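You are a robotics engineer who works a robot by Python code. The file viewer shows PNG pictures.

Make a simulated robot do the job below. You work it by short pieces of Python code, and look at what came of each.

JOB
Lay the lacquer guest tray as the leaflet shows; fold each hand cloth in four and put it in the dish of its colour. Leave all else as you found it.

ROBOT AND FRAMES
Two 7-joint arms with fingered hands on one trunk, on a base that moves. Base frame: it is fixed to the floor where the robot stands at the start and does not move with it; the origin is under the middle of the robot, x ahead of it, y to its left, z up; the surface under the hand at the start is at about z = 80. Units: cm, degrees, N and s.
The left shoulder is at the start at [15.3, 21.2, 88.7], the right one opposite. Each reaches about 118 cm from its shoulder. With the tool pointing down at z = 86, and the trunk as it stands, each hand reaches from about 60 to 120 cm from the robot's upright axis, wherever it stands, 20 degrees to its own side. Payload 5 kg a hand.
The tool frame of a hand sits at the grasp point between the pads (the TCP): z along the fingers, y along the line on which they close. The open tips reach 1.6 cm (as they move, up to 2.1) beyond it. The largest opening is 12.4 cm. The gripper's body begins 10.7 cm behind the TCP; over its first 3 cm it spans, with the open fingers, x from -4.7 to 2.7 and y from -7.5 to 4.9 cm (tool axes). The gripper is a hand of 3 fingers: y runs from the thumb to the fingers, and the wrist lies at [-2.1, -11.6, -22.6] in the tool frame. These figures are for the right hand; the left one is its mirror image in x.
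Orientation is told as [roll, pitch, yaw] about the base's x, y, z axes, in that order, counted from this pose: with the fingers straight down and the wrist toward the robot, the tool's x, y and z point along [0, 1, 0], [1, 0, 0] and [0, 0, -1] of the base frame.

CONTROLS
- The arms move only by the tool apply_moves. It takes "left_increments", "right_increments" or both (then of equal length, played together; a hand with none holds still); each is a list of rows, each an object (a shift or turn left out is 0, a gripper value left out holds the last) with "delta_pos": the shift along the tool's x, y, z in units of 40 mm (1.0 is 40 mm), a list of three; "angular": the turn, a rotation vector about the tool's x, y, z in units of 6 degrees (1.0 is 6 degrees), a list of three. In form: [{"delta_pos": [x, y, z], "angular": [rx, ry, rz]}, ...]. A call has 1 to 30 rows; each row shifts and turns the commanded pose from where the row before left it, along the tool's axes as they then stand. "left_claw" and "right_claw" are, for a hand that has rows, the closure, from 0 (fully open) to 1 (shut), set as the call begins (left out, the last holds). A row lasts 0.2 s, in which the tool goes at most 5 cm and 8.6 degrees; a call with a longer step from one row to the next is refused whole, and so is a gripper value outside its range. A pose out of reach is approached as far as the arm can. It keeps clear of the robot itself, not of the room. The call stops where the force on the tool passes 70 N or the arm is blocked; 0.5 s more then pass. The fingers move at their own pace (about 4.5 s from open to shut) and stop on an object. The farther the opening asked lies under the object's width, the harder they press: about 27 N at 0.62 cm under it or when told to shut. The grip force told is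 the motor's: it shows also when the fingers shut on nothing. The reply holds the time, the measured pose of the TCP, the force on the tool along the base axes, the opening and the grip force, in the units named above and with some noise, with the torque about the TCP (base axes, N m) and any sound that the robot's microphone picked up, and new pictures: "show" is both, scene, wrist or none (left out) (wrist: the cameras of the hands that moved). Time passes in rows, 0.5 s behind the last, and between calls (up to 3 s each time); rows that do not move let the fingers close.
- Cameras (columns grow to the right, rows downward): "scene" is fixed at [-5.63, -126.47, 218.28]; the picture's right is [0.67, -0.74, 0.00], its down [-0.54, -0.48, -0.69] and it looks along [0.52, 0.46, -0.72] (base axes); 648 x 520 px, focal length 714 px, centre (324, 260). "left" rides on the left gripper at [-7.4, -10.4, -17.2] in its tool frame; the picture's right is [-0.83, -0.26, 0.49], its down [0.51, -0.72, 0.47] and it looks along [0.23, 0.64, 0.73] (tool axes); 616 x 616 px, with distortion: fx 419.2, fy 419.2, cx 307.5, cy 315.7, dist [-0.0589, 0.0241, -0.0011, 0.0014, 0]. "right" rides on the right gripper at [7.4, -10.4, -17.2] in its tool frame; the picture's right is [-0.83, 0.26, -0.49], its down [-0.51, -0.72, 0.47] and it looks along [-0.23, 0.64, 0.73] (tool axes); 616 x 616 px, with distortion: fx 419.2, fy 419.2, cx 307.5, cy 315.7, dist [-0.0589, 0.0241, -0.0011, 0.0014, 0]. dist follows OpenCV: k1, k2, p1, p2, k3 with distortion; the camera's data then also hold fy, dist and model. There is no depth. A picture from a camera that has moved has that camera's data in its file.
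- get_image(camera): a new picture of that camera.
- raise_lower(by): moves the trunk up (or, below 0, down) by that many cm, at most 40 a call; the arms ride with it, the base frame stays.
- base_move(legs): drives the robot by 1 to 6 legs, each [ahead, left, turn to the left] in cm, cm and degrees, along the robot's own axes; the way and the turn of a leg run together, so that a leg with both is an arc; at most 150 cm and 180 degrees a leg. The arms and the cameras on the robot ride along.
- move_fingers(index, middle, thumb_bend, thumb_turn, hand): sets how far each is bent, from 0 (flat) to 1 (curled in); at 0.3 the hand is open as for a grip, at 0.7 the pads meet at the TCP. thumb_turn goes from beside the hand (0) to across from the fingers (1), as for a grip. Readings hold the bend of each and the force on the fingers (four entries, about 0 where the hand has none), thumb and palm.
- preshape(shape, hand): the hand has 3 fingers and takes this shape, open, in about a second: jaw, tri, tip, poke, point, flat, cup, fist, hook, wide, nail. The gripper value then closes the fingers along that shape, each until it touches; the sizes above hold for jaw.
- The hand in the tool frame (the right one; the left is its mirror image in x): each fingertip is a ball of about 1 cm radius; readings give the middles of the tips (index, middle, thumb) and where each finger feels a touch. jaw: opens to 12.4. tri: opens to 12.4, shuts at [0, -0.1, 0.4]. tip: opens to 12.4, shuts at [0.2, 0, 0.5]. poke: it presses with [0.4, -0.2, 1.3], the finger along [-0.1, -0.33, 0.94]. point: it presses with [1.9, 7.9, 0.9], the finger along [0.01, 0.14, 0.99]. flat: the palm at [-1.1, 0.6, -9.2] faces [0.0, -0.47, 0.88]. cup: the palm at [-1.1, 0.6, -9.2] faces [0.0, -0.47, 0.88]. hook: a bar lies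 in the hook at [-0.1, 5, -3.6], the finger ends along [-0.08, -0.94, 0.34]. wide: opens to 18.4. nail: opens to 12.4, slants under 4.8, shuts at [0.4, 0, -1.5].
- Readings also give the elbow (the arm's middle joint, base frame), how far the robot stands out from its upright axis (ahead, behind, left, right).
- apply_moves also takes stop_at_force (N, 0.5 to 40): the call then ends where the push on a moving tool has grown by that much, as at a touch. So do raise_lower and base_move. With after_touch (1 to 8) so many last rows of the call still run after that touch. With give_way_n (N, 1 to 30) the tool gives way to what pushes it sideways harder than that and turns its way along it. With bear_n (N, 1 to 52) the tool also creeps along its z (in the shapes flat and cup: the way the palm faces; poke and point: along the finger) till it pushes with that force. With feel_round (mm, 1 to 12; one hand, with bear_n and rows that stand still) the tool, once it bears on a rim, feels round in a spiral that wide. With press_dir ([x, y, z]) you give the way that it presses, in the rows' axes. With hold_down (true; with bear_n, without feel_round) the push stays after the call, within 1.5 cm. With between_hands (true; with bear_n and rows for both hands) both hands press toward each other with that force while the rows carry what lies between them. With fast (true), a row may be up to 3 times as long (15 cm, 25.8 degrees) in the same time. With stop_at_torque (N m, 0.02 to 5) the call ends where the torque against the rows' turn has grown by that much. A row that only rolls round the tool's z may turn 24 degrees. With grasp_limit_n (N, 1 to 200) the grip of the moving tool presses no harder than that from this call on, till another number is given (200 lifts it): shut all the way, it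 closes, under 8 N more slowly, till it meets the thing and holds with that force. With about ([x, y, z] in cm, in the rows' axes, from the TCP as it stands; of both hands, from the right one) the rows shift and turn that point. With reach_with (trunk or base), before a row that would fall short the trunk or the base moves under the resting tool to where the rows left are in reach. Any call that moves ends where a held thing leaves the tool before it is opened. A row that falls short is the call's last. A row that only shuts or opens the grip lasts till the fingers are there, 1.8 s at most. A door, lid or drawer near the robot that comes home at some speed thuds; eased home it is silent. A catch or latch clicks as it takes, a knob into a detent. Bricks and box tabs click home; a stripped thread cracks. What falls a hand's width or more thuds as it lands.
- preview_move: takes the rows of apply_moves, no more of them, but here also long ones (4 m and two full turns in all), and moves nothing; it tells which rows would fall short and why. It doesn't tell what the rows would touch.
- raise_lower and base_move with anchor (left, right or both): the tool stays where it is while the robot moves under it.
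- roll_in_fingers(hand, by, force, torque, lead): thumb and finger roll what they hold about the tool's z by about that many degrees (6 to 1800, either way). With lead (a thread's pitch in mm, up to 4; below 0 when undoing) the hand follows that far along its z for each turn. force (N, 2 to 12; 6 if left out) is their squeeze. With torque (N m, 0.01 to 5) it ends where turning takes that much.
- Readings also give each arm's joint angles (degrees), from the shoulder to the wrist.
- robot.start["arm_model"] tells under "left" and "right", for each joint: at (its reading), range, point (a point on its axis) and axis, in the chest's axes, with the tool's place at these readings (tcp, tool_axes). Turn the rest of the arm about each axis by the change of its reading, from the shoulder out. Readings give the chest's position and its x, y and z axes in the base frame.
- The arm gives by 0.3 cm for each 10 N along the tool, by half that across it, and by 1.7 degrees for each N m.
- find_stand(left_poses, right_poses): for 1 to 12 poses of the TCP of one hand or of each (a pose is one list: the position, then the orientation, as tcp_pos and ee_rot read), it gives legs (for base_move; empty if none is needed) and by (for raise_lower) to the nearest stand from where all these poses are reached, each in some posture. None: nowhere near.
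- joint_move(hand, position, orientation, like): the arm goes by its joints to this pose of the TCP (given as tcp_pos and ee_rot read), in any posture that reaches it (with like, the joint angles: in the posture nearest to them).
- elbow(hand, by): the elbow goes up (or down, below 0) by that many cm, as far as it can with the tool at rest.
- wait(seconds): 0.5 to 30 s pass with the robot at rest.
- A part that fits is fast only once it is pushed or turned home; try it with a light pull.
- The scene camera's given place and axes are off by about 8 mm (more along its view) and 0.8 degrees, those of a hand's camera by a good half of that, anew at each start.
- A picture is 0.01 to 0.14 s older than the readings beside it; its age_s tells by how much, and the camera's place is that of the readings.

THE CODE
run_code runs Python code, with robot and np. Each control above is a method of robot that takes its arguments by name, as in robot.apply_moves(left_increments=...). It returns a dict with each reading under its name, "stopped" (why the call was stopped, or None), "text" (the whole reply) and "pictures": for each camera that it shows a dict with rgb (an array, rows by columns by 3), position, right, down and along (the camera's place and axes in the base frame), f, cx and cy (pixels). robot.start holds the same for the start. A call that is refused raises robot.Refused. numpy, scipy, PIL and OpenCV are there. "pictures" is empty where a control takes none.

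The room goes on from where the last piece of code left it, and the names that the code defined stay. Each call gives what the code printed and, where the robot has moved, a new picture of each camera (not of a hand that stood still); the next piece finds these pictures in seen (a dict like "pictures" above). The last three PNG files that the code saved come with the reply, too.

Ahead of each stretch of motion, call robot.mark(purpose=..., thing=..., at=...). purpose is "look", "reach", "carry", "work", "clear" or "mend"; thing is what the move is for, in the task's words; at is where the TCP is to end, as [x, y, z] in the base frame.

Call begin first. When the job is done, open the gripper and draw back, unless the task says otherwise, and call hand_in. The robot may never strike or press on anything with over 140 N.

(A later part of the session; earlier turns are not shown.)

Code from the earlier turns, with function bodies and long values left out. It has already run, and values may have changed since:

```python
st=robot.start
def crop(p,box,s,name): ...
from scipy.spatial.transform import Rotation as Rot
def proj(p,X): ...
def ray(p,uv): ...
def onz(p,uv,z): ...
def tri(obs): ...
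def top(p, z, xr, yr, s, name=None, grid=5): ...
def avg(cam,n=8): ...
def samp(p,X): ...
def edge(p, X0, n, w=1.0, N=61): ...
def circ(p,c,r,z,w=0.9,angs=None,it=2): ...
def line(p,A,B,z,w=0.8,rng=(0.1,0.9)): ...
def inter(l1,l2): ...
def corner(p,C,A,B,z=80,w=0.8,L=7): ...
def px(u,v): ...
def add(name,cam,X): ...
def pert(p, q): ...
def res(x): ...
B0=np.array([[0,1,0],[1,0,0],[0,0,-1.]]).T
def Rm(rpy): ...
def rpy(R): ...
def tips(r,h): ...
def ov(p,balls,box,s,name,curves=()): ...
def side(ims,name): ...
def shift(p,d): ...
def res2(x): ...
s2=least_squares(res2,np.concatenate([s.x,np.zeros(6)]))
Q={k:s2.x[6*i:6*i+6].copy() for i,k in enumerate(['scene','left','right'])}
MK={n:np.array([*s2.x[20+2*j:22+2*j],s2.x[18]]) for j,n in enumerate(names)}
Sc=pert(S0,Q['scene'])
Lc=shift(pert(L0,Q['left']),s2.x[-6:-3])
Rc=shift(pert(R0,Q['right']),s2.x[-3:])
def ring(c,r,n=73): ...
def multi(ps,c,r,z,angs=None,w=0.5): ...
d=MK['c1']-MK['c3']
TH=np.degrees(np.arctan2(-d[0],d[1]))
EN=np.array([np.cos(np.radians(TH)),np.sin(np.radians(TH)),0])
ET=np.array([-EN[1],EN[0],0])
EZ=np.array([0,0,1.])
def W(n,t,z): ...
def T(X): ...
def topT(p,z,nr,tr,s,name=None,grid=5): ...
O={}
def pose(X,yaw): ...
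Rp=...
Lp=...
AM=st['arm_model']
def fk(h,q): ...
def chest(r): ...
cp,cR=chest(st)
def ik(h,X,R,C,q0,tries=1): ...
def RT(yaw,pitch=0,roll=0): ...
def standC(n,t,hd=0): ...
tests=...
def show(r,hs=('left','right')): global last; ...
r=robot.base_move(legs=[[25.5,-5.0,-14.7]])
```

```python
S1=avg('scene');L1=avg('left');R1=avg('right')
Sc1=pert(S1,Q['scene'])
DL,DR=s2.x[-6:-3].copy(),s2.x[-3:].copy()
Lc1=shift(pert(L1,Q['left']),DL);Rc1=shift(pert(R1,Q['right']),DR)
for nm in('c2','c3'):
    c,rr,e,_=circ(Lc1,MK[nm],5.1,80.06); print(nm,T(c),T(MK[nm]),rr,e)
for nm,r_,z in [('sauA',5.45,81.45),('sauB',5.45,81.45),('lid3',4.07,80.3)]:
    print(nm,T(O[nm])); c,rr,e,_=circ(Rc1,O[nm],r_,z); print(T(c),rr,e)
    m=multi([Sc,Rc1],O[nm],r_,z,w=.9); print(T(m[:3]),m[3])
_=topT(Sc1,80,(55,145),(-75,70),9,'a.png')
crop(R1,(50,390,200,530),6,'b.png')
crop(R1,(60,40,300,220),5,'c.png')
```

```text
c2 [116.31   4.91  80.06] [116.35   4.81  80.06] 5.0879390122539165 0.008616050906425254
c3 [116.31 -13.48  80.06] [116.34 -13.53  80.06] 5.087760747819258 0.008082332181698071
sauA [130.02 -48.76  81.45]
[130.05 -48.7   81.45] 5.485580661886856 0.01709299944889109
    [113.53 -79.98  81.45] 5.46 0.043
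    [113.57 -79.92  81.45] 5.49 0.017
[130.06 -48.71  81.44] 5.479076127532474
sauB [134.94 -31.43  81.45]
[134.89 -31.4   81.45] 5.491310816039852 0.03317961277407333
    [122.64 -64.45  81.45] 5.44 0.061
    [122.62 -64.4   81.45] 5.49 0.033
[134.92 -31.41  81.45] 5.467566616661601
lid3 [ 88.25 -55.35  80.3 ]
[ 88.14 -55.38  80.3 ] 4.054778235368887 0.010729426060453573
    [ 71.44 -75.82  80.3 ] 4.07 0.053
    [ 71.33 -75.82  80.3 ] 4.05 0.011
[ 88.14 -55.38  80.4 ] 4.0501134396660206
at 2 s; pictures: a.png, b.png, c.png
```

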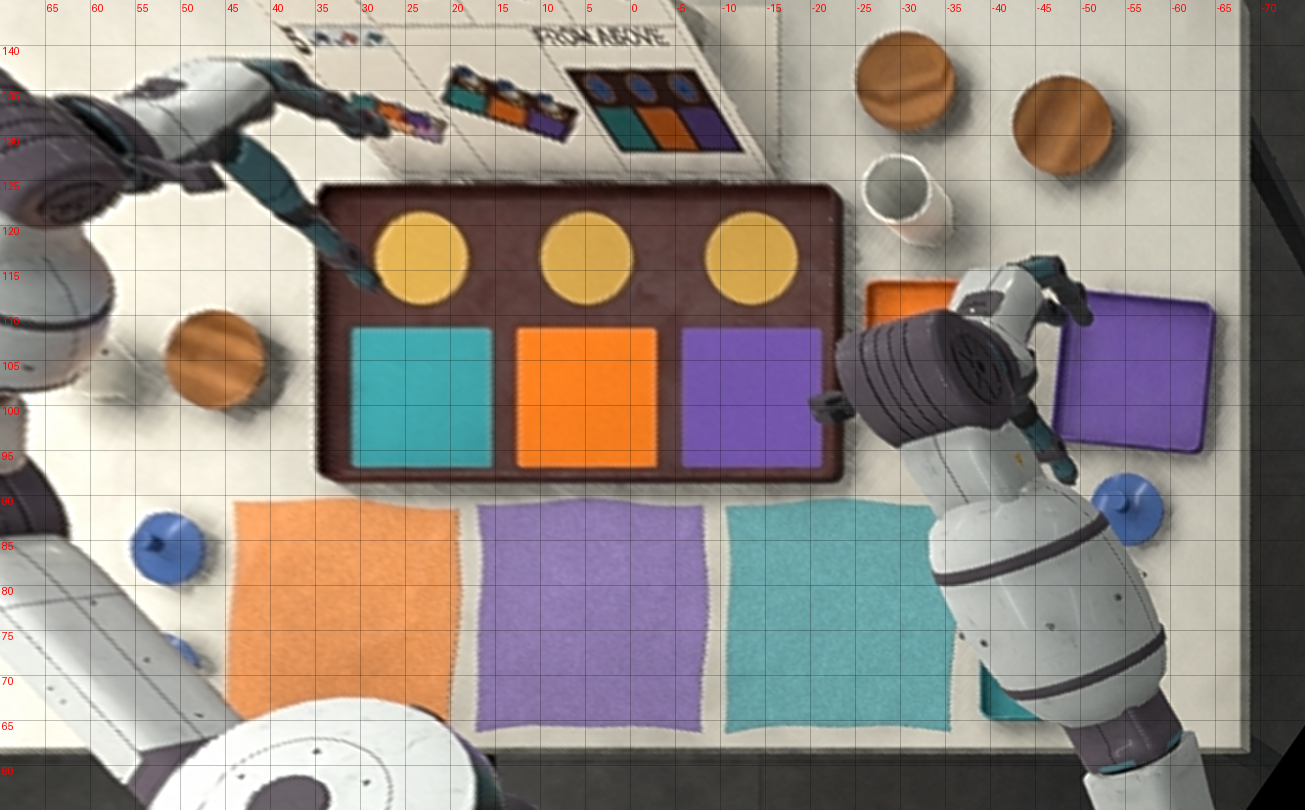

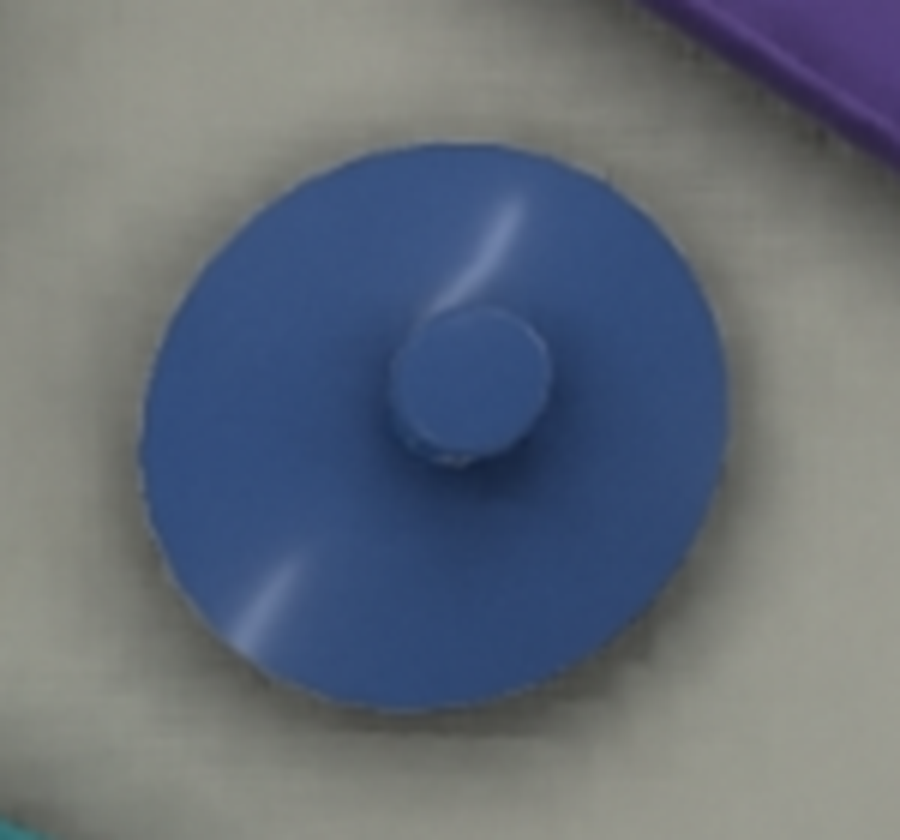

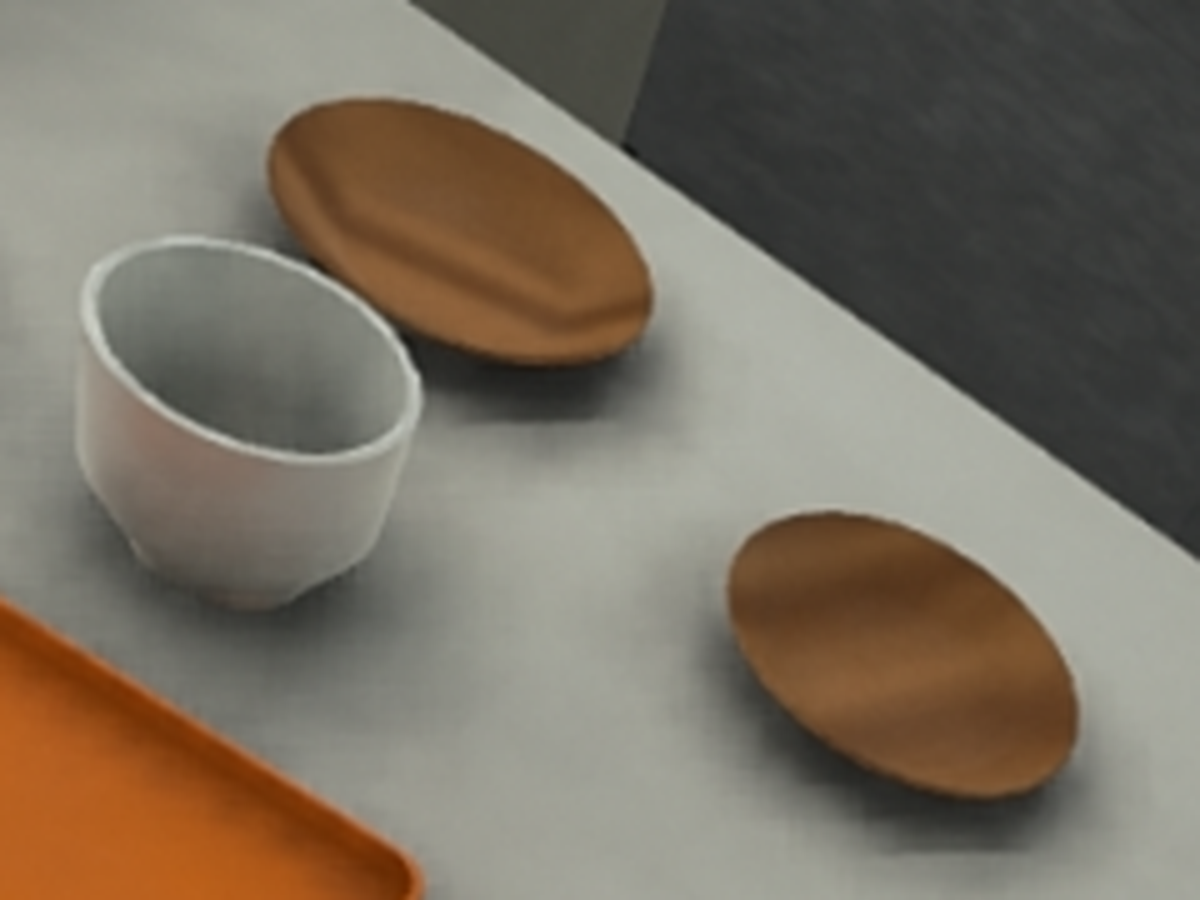

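```python
from scipy.spatial.transform import Slerp
def cur(h): return T(last[h+'_tcp_pos']),Rm(last[h+'_ee_rot'])
def curve(pts,blend=6):
    pts=[np.array(p,float) for p in pts]; out=[pts[0]]; key=[0]
    def seg(a,b):
        for s in np.linspace(0,1,21)[1:]: out.append(a+(b-a)*s)
    for i in range(1,len(pts)-1):
        a,b,c=pts[i-1:i+2]; la,lc=np.linalg.norm(b-a)+1e-9,np.linalg.norm(c-b)+1e-9
        ra=min(blend,la*(0.5 if i>1 else 0.75)); rc=min(blend,lc*(0.5 if i<len(pts)-2 else 0.75))
        p0=b+(a-b)*ra/la;p2=b+(c-b)*rc/lc; seg(out[-1],p0)
        for j,s in enumerate(np.linspace(0,1,21)[1:]):
            out.append((1-s)**2*p0+2*s*(1-s)*b+s*s*p2)
            if j==9:key.append(len(out)-1)
    seg(out[-1],pts[-1]);key.append(len(out)-1)
    return np.array(out),key
def plan(h,wps,v=3.6,wv=6.5,blend=6,N=None,start=None):
    # wps: [(pos in table axes, R or None)]
    p0,R0_=start or cur(h); Rs=[R0_]
    for p,R in wps: Rs.append(Rs[-1] if R is None else R)
    C,key=curve([p0]+[w[0] for w in wps],blend)
    s=np.r_[0,np.cumsum(np.linalg.norm(np.diff(C,axis=0),axis=1)+1e-4)]
    sl=Slerp(s[key],Rot.from_matrix(np.array(Rs))); RR=sl(np.clip(s,0,s[-1]))
    da=np.degrees((RR[:-1].inv()*RR[1:]).magnitude())
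    u=np.r_[0,np.cumsum(np.maximum(np.diff(s)/v,da/wv))]
    if N is None: N=max(2,int(np.ceil(u[-1]+2.0)))
    w=np.minimum(1,np.minimum(np.arange(N)+.8,np.arange(N)[::-1]+.6)/2.4); f=np.cumsum(w)/w.sum()
    si=np.clip(np.interp(f*u[-1],u,s),0,s[-1])
    return [(np.array([np.interp(x,s,C[:,k]) for k in range(3)]),sl(x).as_matrix()) for x in si]
def rows(h,poses,start=None):
    p,R=start or cur(h); out=[]
    for p2,R2 in poses:
        out.append({'delta_pos':[float(x) for x in R.T@W(*(p2-p))/4],'angular':[float(x) for x in np.degrees(Rot.from_matrix(R.T@R2).as_rotvec())/6]}); p,R=p2,R2
    return out
def mark(pu,th,X): robot.mark(purpose=pu,thing=th,at=[round(float(v),1) for v in W(*X)])
def go(h,wps,claw=None,v=3.6,wv=6.5,blend=6,N=None,hold=0,quiet=False,**kw):
    rw=rows(h,plan(h,wps,v,wv,blend,N))+[{}]*hold
    a={h+'_increments':rw}
    if claw is not None:a[h+'_claw']=float(claw)
    r=robot.apply_moves(**a,**kw); 
    global last; last=r
    if not quiet or r['stopped']: show(r,(h,))
    return r
def grip(h,claw,n=1,**kw):
    r=robot.apply_moves(**{h+'_increments':[{}]*n,h+'_claw':float(claw)},**kw); show(r,(h,)); return r
def prev(h,wps,**k):
    r=robot.preview_move(**{h+'_increments':rows(h,plan(h,wps,**k))}); print(r['text']); return r
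def cam(h,n=4): return pert(avg(h,n),Q[h])
wp=[((104.3,38,95),RT(-15)),((104.35,44.7,87.5),RT(-20))]
prev('left',wp)
```

```text
every row is in reach
left fingertips at the last pose, as now bent (base frame): [[117.6, 12.1, 87.1], [119.1, 14.1, 86.9], [106.4, 21.0, 87.2]]
at 2 s; pictures: scene
```

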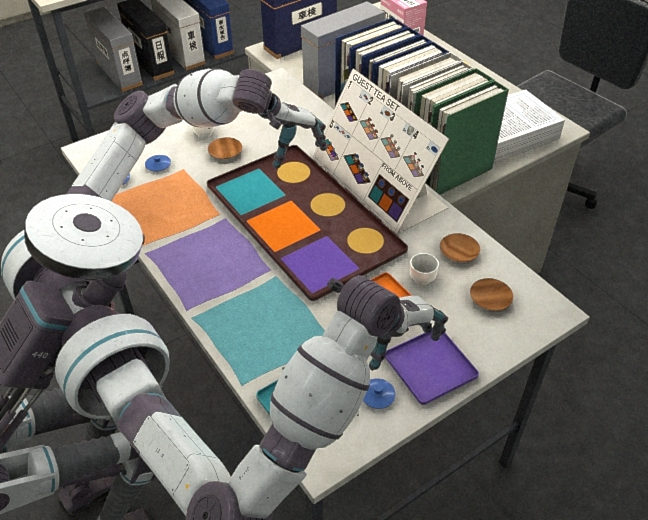

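```python
mark('reach','saucer',(104.35,44.7,81.7))
r=go('left',wp)
c=cam('left'); cc,rr,e,pts=circ(c,O['sauL'],5.48,81.3,w=.8); print(T(cc),rr,e)
_=topT(c,81.3,(92,118),(30,62),25,'a.png',grid=2)
```

```text
t 5.7 stopped None
  left T [104.41  44.65  87.41] rot [ -0.1  -0.2 -19.9] F [-0.1, -0.2, -0.1] tq [0.02, -0.02, 0.02] w 12.39 g 0.1 ff [0.1, 0.0, 0.0, 0.0, 0.1, 0.0] 
     q [134.7, 72.9, -62.8, 98.2, 90.3, -78.9, 5.2] elb [56.97 64.54 90.4 ]
  > left joints allow a turn about the tool's z of: [110.0, -100.0]
[104.29  44.57  81.3 ] 5.508472403882678 0.01278092773862749
at 6 s; pictures: scene, left, a.png
```

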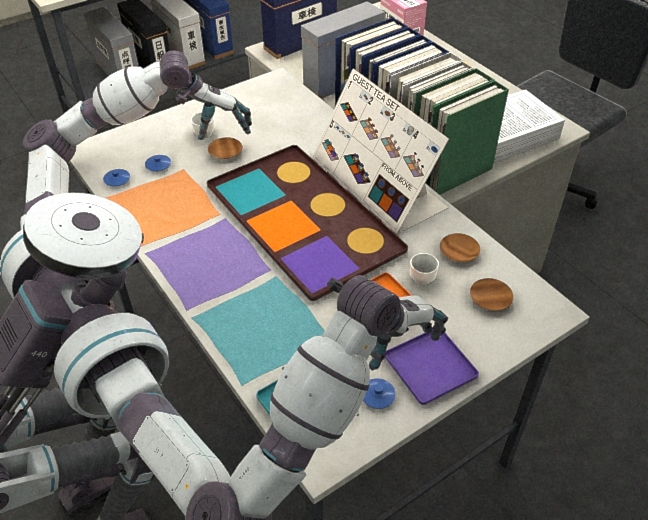

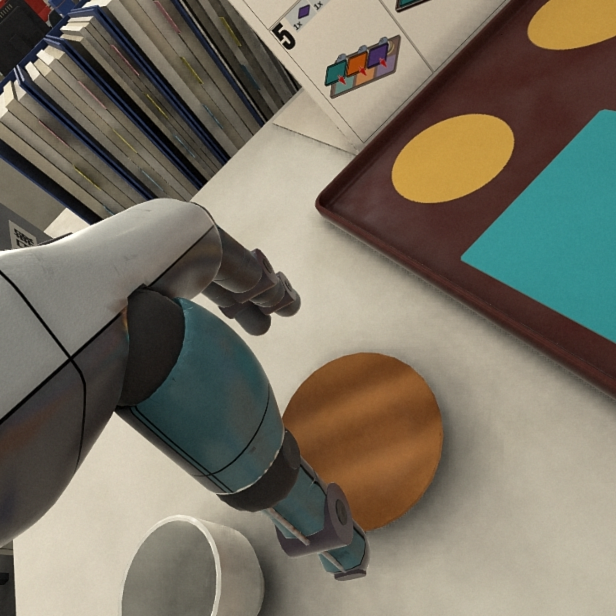

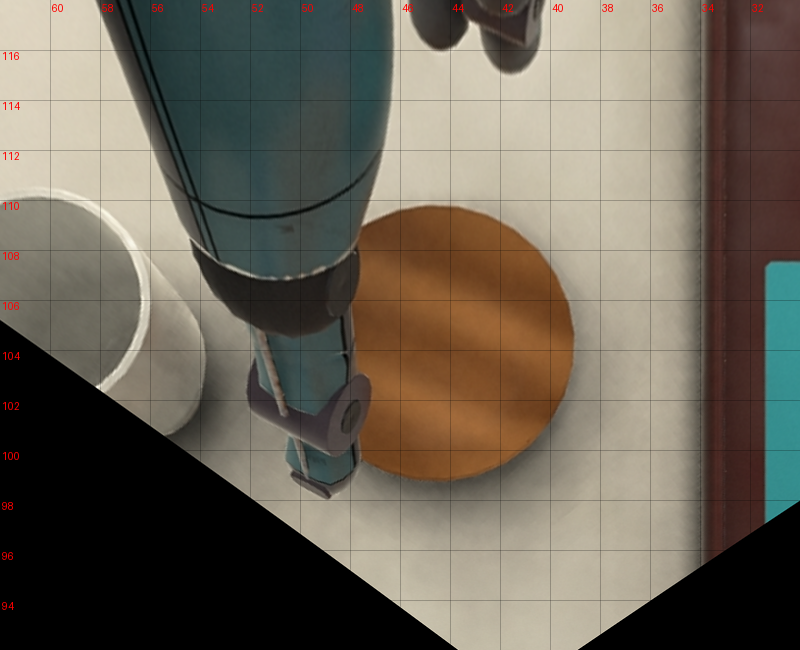

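```python
r=robot.elbow(hand='left',by=9); show(r,('left',))
def tgt(X,R,off): return np.array(X,float)-T(R@np.array(off,float))
R=RT(-20)
g=tgt((104.3,44.57,81.75),R,(0.15,0,0))
r=go('left',[(g,R)],v=1.2,stop_at_force=5)
```

```text
t 7.8 stopped None
  left T [104.49  44.66  87.37] rot [ -0.1  -0.2 -19.9] F [0.0, -0.1, -0.1] tq [0.01, -0.01, 0.0] w 12.39 g 0.1 ff [0.1, 0.1, 0.0, 0.1, 0.0, 0.1] 
     q [168.4, 74.0, -103.8, 98.0, 98.7, -69.1, 4.4] elb [54.33 64.69 96.89]
  > left hand out of reach, approached as far as the arm can: row 1
t 10.9 stopped stopped in row 7 (left hand): the force on the tool changed by as much as was asked; the commanded pose now lies on the row's line, as far along as the tool got
  left T [104.23  44.42  82.2 ] rot [  0.1  -0.1 -20.1] F [0.0, -0.3, 0.9] tq [-0.02, -0.07, -0.01] w 12.41 g 0.0 ff [0.0, 0.9, 0.0, 0.0, 0.1, 0.0] 
     q [153.8, 76.4, -91.7, 101.2, 93.9, -67.6, 5.4] elb [53.96 65.34 93.11]
  > left joints allow a turn about the tool's z of: [130.0, -120.0]
  > stopped in row 7 (left hand): the force on the tool changed by as much as was asked; the commanded pose now lies on the row's line, as far along as the tool got
at 11 s; pictures: scene, left
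```

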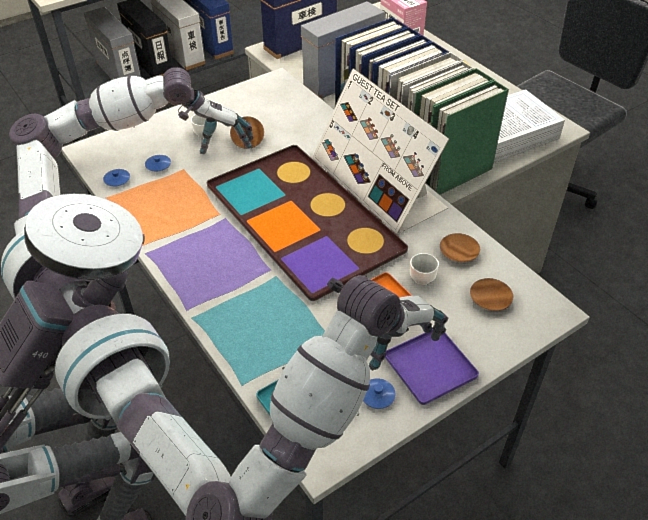

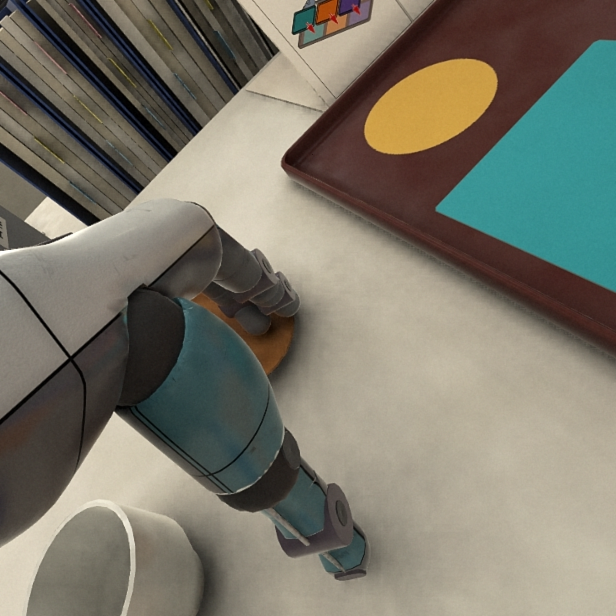

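```python
print(r['text'])
S2=pert(avg('scene'),Q['scene']); c=cam('left')
ov(S2,[(X,1,'red') for X in tips(r,'left')],(170,85,290,175),8,'a.png',curves=[(ring(W(104.3,44.57,81.4),5.48),'lime')])
ov(c,[(X,1,'red') for X in tips(r,'left')],(150,230,400,616),2.5,'b.png',curves=[(ring(W(104.3,44.57,81.4),5.48),'lime')])
print(T(tips(r,'left')))
```

```text
time: 10.9
left_tcp_pos: [112.06, 16.7, 82.2]
left_ee_rot: [0.1, -0.1, -34.7]
left_contact_force: [0.0, -0.3, 0.9]
left_wrist_torque: [-0.02, -0.07, -0.01]
left_width: 12.41
left_grasp_force: 0.0
left_shape: jaw
left_bend: [0.3, 0.3, 0.3, 0.97]
left_finger forces: [0.0, 0.9, 0.0, 0.0, 0.1, 0.0]
left_fingertips: [[-0.85, 7.09, 0.42], [1.45, 7.28, 0.48], [0.06, -7.25, 0.2]]
left_touch: [-, [1.4, 7.56, 1.61], -]
left_joint angles: [153.8, 76.4, -91.7, 101.2, 93.9, -67.6, 5.4]
left_elbow: [68.69, 49.62, 93.11]
right_tcp_pos: [69.82, -81.48, 104.58]
right_ee_rot: [-0.2, 0.0, -14.5]
right_contact_force: [-0.1, -0.3, -0.1]
right_wrist_torque: [0.04, -0.02, 0.02]
right_width: 12.37
right_grasp_force: 0.1
right_shape: jaw
right_bend: [0.3, 0.3, 0.3, 0.97]
right_finger forces: [0.1, 0.1, 0.0, 0.1, 0.0, 0.0]
right_fingertips: [[0.86, 7.1, 0.34], [-1.6, 7.23, 0.51], [-0.06, -7.15, 0.14]]
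right_joint angles: [51.4, 99.6, 35.1, 96.9, 98.2, -92.3, 12.5]
right_elbow: [23.99, -78.21, 98.91]
left joints allow a turn about the tool's z of: [130.0, -120.0]
trunk travel left (down, up): [-8.9, 47.4]
robot x, y, heading: [23.97, -8.57, -14.4]
stands out: [89.0, 30.0, 74.0, 76.0]
chest position: [37.38, -11.41, 90.16]
chest axes: [[0.6755, -0.1701, -0.7175], [0.2442, 0.9697, 0.0001], [0.6957, -0.1752, 0.6966]]
stopped in row 7 (left hand): the force on the tool changed by as much as was asked; the commanded pose now lies on the row's line, as far along as the tool got
[[110.59  41.19  81.79]
 [111.56  43.28  81.74]
 [ 97.44  46.97  81.99]]
at 11 s; pictures: a.png, b.png
```

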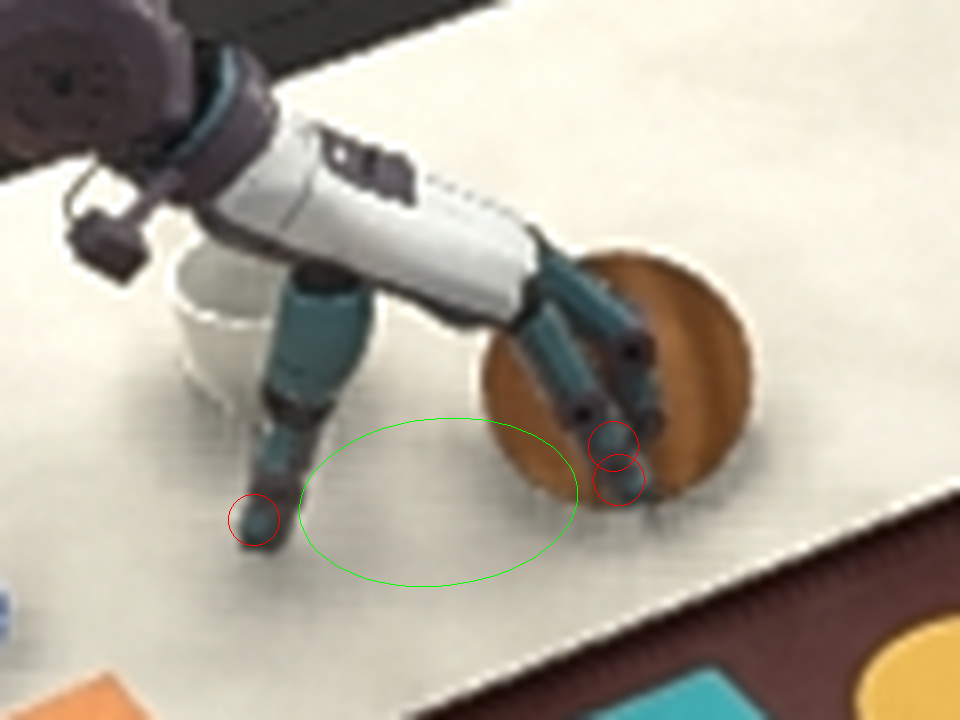

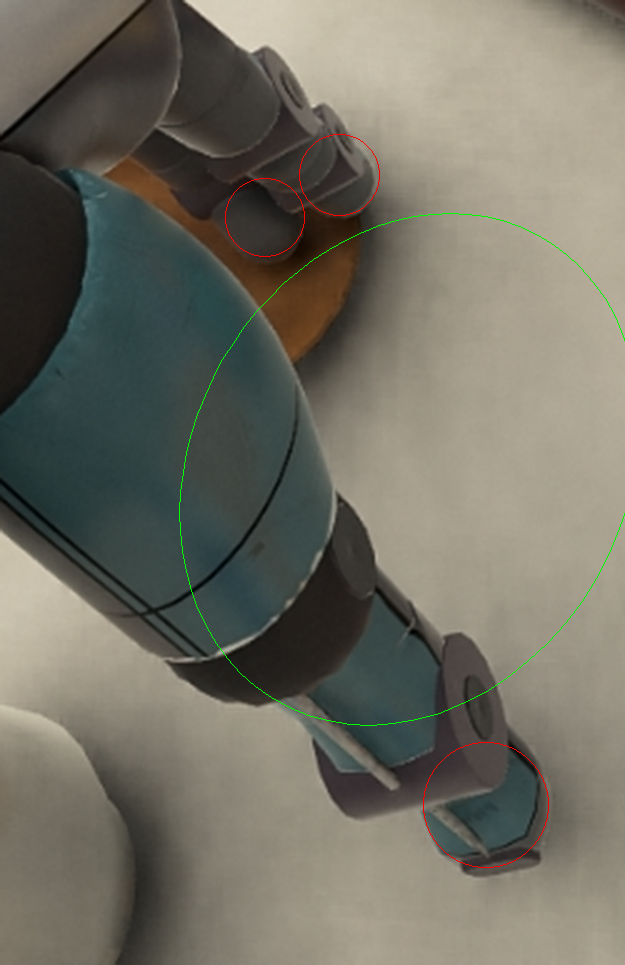

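```python
p,R=cur('left')
mark('mend','saucer',p+[0,0,5.3])
ps=[(p+[0,0,z],R) for z in (0.15,0.35,0.6,0.9,1.25,1.7,2.4,3.4,4.5,5.3)]
r=robot.apply_moves(left_increments=rows('left',ps)); show(r,('left',))
S2=pert(avg('scene'),Q['scene']); c=cam('left')
_=topT(c,81.3,(95,125),(30,62),25,'a.png',grid=2)
_=topT(S2,81.4,(95,125),(30,62),25,'b.png',grid=2)
```

```text
t 13.3 stopped None
  left T [104.19  44.45  87.46] rot [  0.    0.  -20.1] F [0.1, -0.3, 0.1] tq [0.05, 0.03, 0.0] w 12.35 g 0.0 ff [0.0, 0.0, 0.0, 0.0, 0.0, 0.1] 
     q [150.3, 74.3, -81.3, 98.4, 94.3, -74.9, 5.2] elb [55.65 64.83 93.19]
  > left joints allow a turn about the tool's z of: [110.0, -100.0]
at 13 s; pictures: scene, left, a.png, b.png
```

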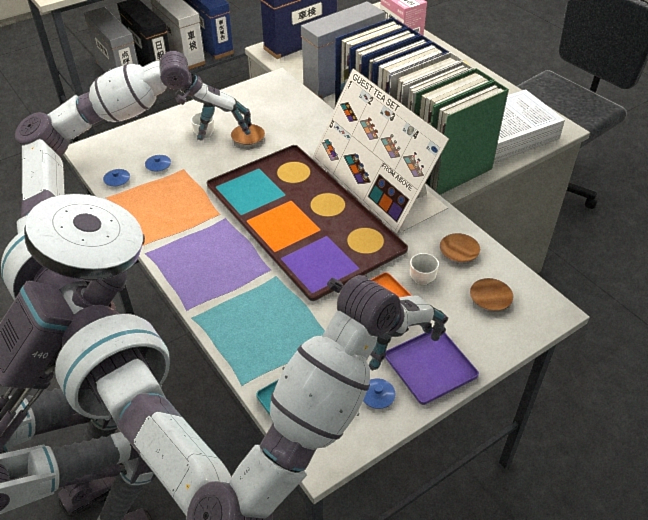

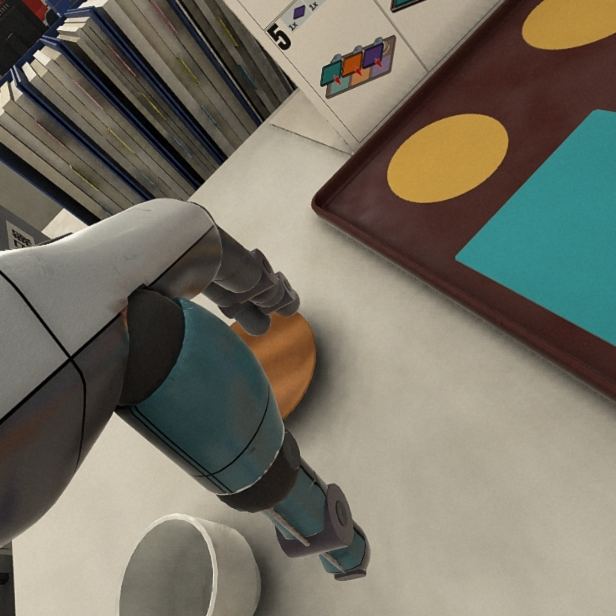

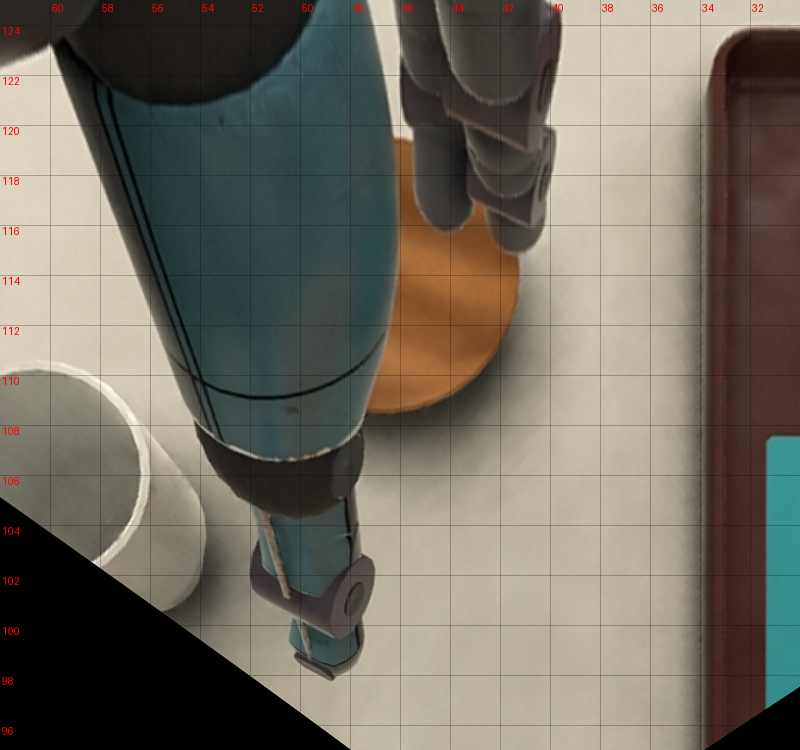

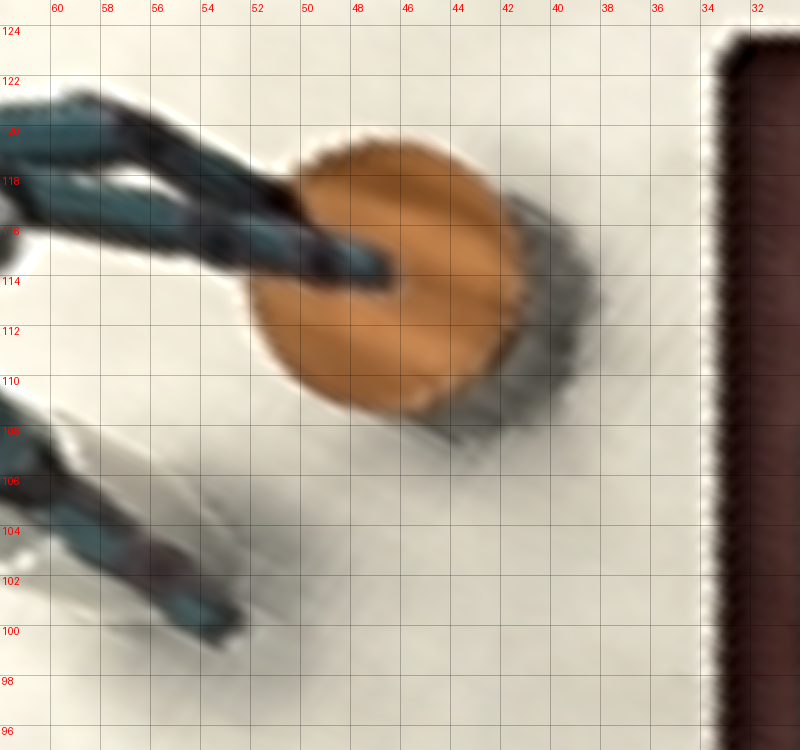

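```python
cc,rr,e,pts=circ(c,W(113.95,46.7,0),5.5,81.3,w=.5); print(T(cc),rr,e)
R=RT(-35)
g=tgt((113.97,46.72,81.8),R,(0.15,0,0))
mark('reach','saucer',g)
r=go('left',[(g+[-2,0,5.2],R),(g+[0,0,2.6],R)],v=2.5)
c=cam('left'); cc,rr,e,pts=circ(c,W(113.95,46.7,0),5.5,81.3,w=.6); print(T(cc),rr,e)
print(T(tips(r,'left')))
_=topT(c,81.3,(100,128),(30,62),25,'a.png',grid=2)
```

```text
[114.11  46.88  81.3 ] 5.644710065928106 0.12579230591332013
t 15.2 stopped None
  left T [113.91  46.61  84.4 ] rot [  0.1   0.2 -35. ] F [-0.1, -0.1, 0.2] tq [0.02, -0.02, 0.01] w 12.35 g 0.1 ff [0.1, 0.0, 0.0, 0.0, 0.0, 0.1] 
     q [144.9, 63.5, -80.4, 76.9, 103.3, -73.8, -21.6] elb [63.99 61.   93.21]
  > left joints allow a turn about the tool's z of: [70.0, -180.0]
[113.89  46.65  81.3 ] 5.5459791562438925 0.028948929959878633
[[119.23  41.85  83.95]
 [120.52  43.86  83.84]
 [108.    50.82  84.23]]
at 15 s; pictures: scene, left, a.png
```

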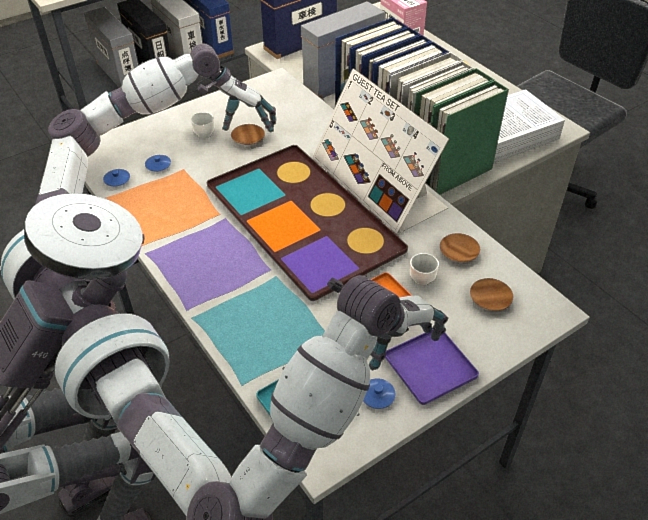

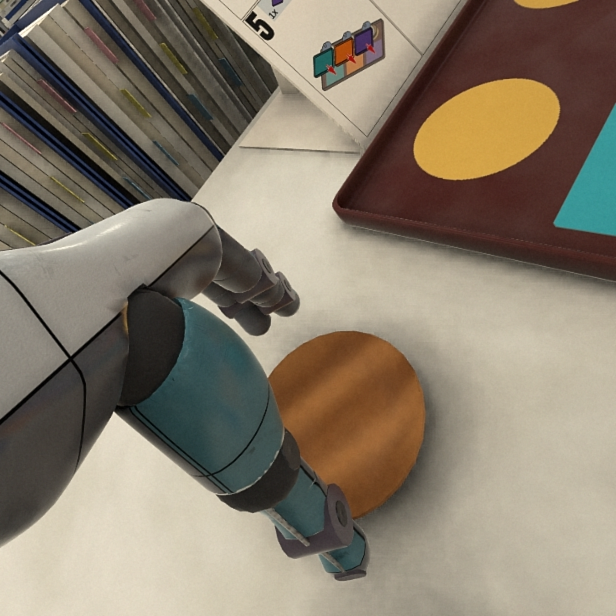

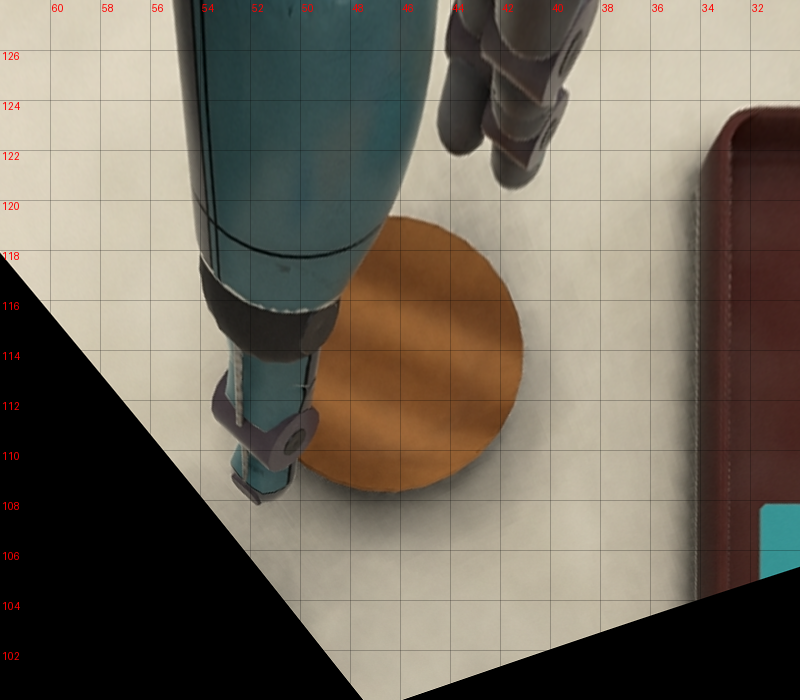

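```python
g=tgt((113.92,46.62,81.8),R,(0.15,0,0))
r=go('left',[(g,R)],v=0.8,stop_at_force=3,show='wrist')
c=pert(r['pictures']['left'],Q['left']); cc,rr,e,pts=circ(c,W(113.95,46.7,0),5.5,81.35,w=.6); print(T(cc),rr,e)
```

```text
t 16.9 stopped None
  left T [113.79  46.57  81.78] rot [  0.2   0.2 -35. ] F [-0.2, -0.1, 0.1] tq [0.03, -0.03, 0.02] w 12.35 g 0.1 ff [0.0, 0.0, 0.0, 0.0, 0.0, 0.0] 
     q [142.5, 64.5, -80.2, 78.5, 102.8, -71.6, -21.6] elb [63.45 61.38 92.11]
  > left joints allow a turn about the tool's z of: [80.0, -190.0]
[113.8   46.61  81.35] 5.472136930897126 0.029521447344420526
at 17 s; pictures: scene, left
```

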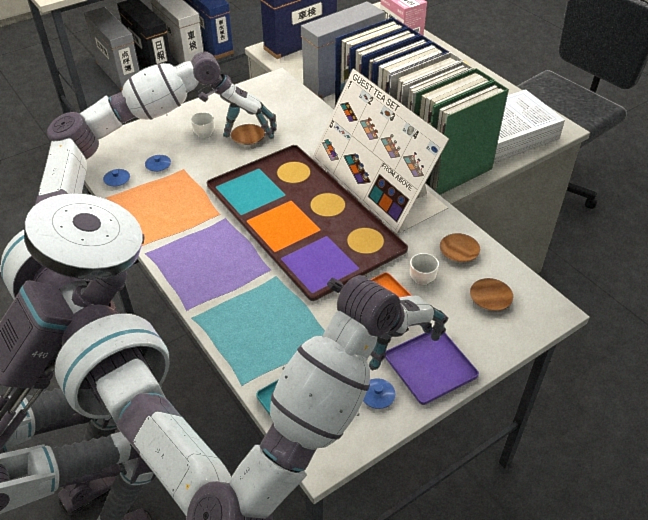

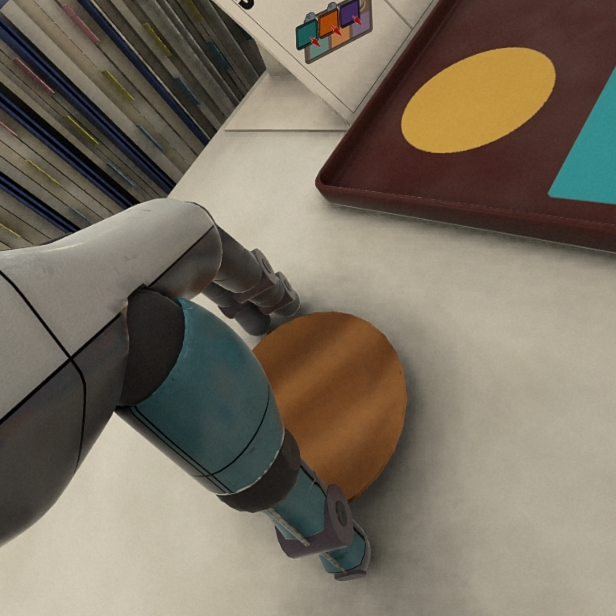

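```python
r=grip('left',0.3,grasp_limit_n=8,show='wrist')
print(r['left_fingertips'],r.get('left_touch'))
c=pert(r['pictures']['left'],Q['left']); cc,rr,e,pts=circ(c,W(113.85,46.6,0),5.5,81.35,w=.6); print(T(cc),rr,e)
```

```text
t 18.3 stopped None
  left T [113.79  46.57  81.8 ] rot [  0.2   0.2 -35. ] F [0.2, -0.3, 0.4] tq [0.03, 0.01, 0.0] w 10.17 g 8.2 ff [5.2, 1.5, 0.0, 0.1, 6.5, 0.0] 
     q [142.5, 64.5, -80.2, 78.5, 102.8, -71.7, -21.6] elb [63.49 61.36 92.21]
  > left joints allow a turn about the tool's z of: [80.0, -190.0]
[[-0.79, 5.64, 0.49], [1.63, 5.4, 0.45], [0.0, -6.36, 0.44]] [[-0.78, 5.12, -0.22], [1.2, 5.09, 0.29], [-0.06, -5.48, -0.2]]
[113.92  46.48  81.35] 5.483341602338668 0.09034578815361449
at 18 s; pictures: scene, left
```

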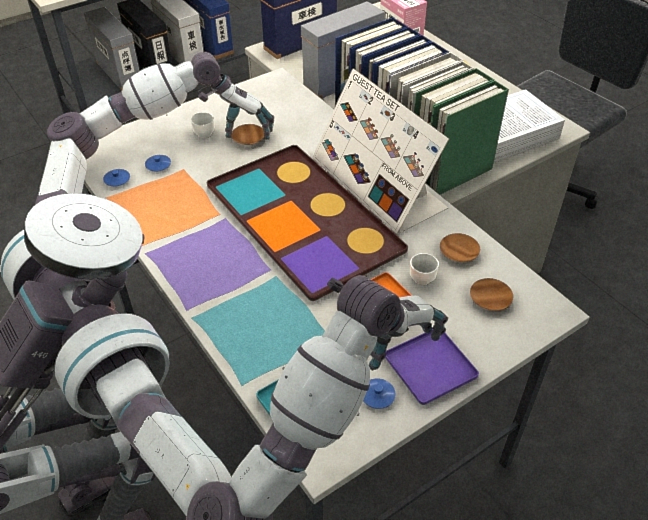

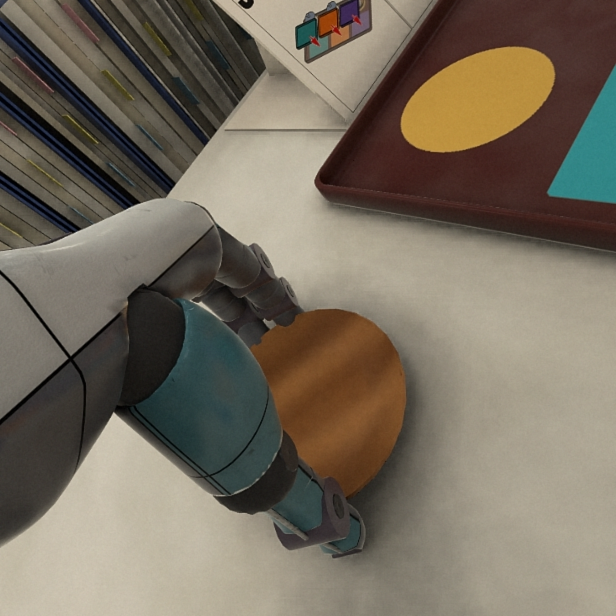

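```python
for z in (80.06,80.5):
    cc,rr,e,pts=circ(c,MK['c1'],5.1,z); print(T(cc),rr,e)
p,R0_=cur('left'); R=RT(-60)
offS=np.array([0.05,-0.1,0])
g=tgt((116.35,23.3,82.2),R,offS)
mark('carry','saucer',g)
r=go('left',[(p+[0,0,5],None),(g+[0,0,4.6],R),(g+[0,0,1.6],R)],v=2.6,blend=3.5)
c=cam('left')
for z in (80.06,80.5):
    cc,rr,e,pts=circ(c,MK['c2'],5.1,z); print(T(cc),rr,e)
_=topT(c,80.06,(100,128),(-4,36),25,'a.png',grid=2)
print(r['left_fingertips'],r.get('left_touch'))
```

```text
[116.15  23.02  80.06] 5.06758684420787 0.007857171159279197
[115.79  23.57  80.5 ] 4.9509593450403 0.007783835851864929
t 21.6 stopped None
  left T [116.34  23.08  83.88] rot [ -0.4  -0.4 -59.9] F [0.4, -0.1, -0.1] tq [0.04, 0.05, -0.03] w 10.36 g 7.9 ff [5.0, 0.9, 0.0, 0.1, 5.9, 0.0] 
     q [142.1, 47.9, -78.1, 78.7, 109.0, -74.2, -28.6] elb [74.3  53.07 93.31]
  > left joints allow a turn about the tool's z of: [70.0, -200.0]
[116.21   4.66  80.06] 5.065001385449392 0.010221094177072843
[115.97   5.16  80.5 ] 4.959744048494078 0.010126821141895448
[[-0.79, 5.64, 0.49], [1.52, 5.29, 0.48], [-0.03, -6.44, 0.36]] [[-0.81, 5.11, -0.22], [1.31, 4.97, -0.27], [-0.06, -5.49, -0.04]]
at 22 s; pictures: scene, left, a.png
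```

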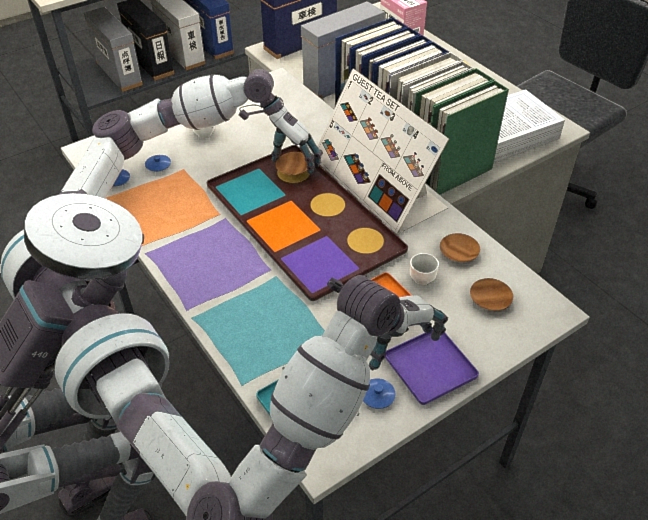

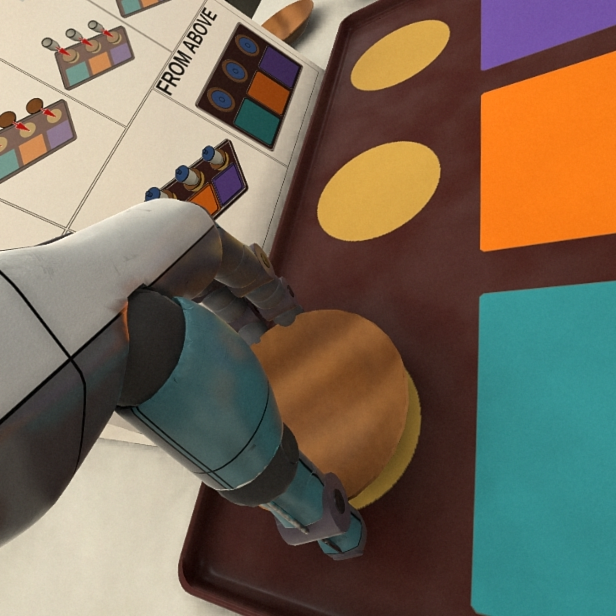

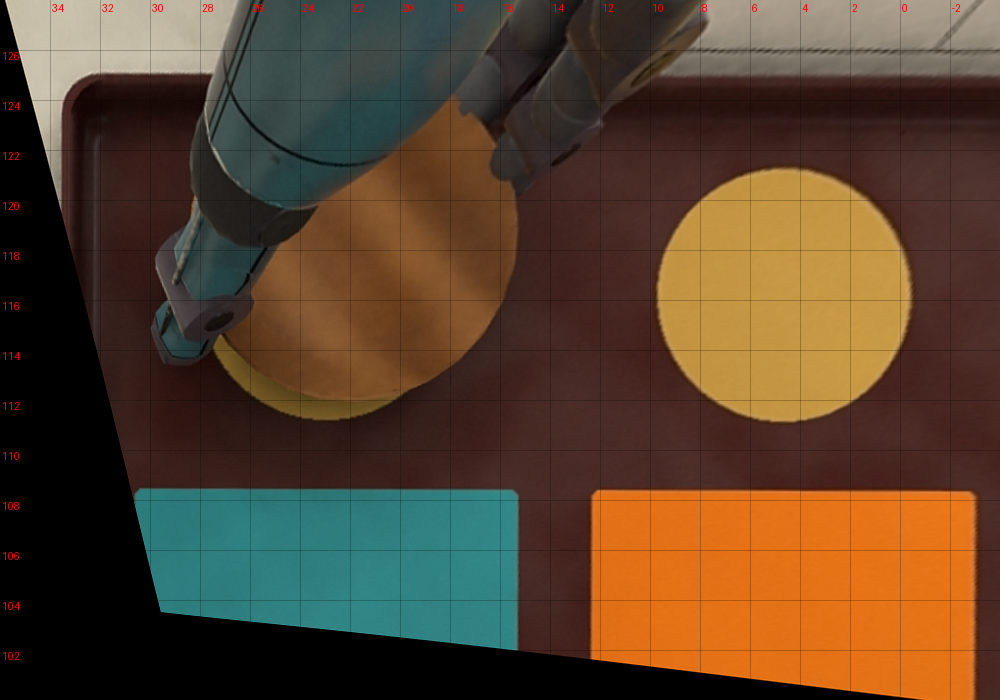

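```python
r=go('left',[((116.24,23.0,81.6),R)],v=0.45,stop_at_force=2.5,show='wrist')
print(r['left_fingertips'],r.get('left_touch'))
c=pert(r['pictures']['left'],Q['left']); cc,rr,e,pts=circ(c,MK['c1'],5.45,81.9,w=.6); print(T(cc),rr,e)
```

```text
t 23.5 stopped stopped in row 7 (left hand): the force on the tool changed by as much as was asked; the commanded pose now lies on the row's line, as far along as the tool got
  left T [116.19  23.09  82.38] rot [  0.1  -0.1 -60.3] F [0.1, -0.3, 1.2] tq [0.04, 0.01, 0.01] w 10.36 g 7.6 ff [5.0, 1.1, 0.0, 0.0, 6.0, 0.0] 
     q [142.9, 48.6, -80.2, 79.9, 109.6, -72.7, -29.2] elb [74.12 53.41 93.01]
  > left joints allow a turn about the tool's z of: [80.0, -210.0]
  > stopped in row 7 (left hand): the force on the tool changed by as much as was asked; the commanded pose now lies on the row's line, as far along as the tool got
[[-0.79, 5.64, 0.49], [1.52, 5.29, 0.48], [-0.03, -6.44, 0.36]] [[-0.86, 5.13, -0.24], [1.29, 4.83, -0.27], [-0.09, -5.47, -0.08]]
[116.37  23.12  81.9 ] 5.701257120967672 0.09129748422011152
at 24 s; pictures: scene, left
```

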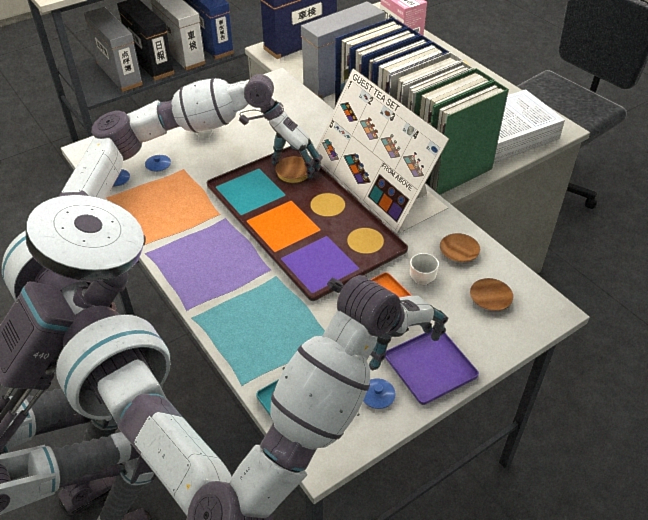

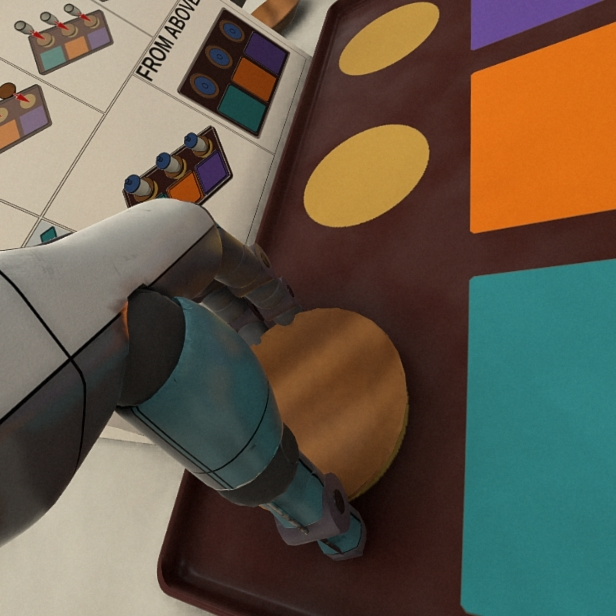

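```python
mark('clear','saucer',(116.2,23.1,88))
r=grip('left',0.03)
p,_R=cur('left')
mark('reach','cup',(103.3,56.7,84.5))
r=go('left',[(p+[0,0,8],None),((103.3,56.7,93),RT(-20))],blend=5)
S2=pert(avg('scene'),Q['scene'])
cc,rr,e,pts=circ(S2,MK['c1'],5.45,82.0,w=.7); print(T(cc),rr,e)
c=cam('left')
_=topT(c,85.8,(92,116),(44,70),25,'a.png',grid=2)
```

```text
t 25.2 stopped None
  left T [116.28  23.03  82.37] rot [  0.1  -0.2 -60.3] F [0.0, -0.2, -0.2] tq [0.01, 0.0, 0.01] w 11.8 g 0.1 ff [0.1, 0.0, 0.0, 0.1, 0.1, 0.1] 
     q [142.9, 48.5, -80.2, 79.8, 109.6, -72.7, -29.2] elb [74.15 53.32 93.01]
  > left joints allow a turn about the tool's z of: [80.0, -210.0]
t 28.4 stopped None
  left T [103.21  56.68  93.08] rot [ -0.1   0.  -20. ] F [-0.1, -0.3, 0.2] tq [0.07, -0.01, 0.03] w 11.8 g 0.1 ff [0.0, 0.1, 0.0, 0.1, 0.0, 0.1] 
     q [150.0, 75.1, -73.1, 83.8, 97.2, -84.1, -9.5] elb [54.96 65.08 93.09]
  > left joints allow a turn about the tool's z of: [70.0, -100.0]
[116.34  22.96  82.  ] 5.512481521729157 0.055834965174134776
at 28 s; pictures: scene, left, a.png
```

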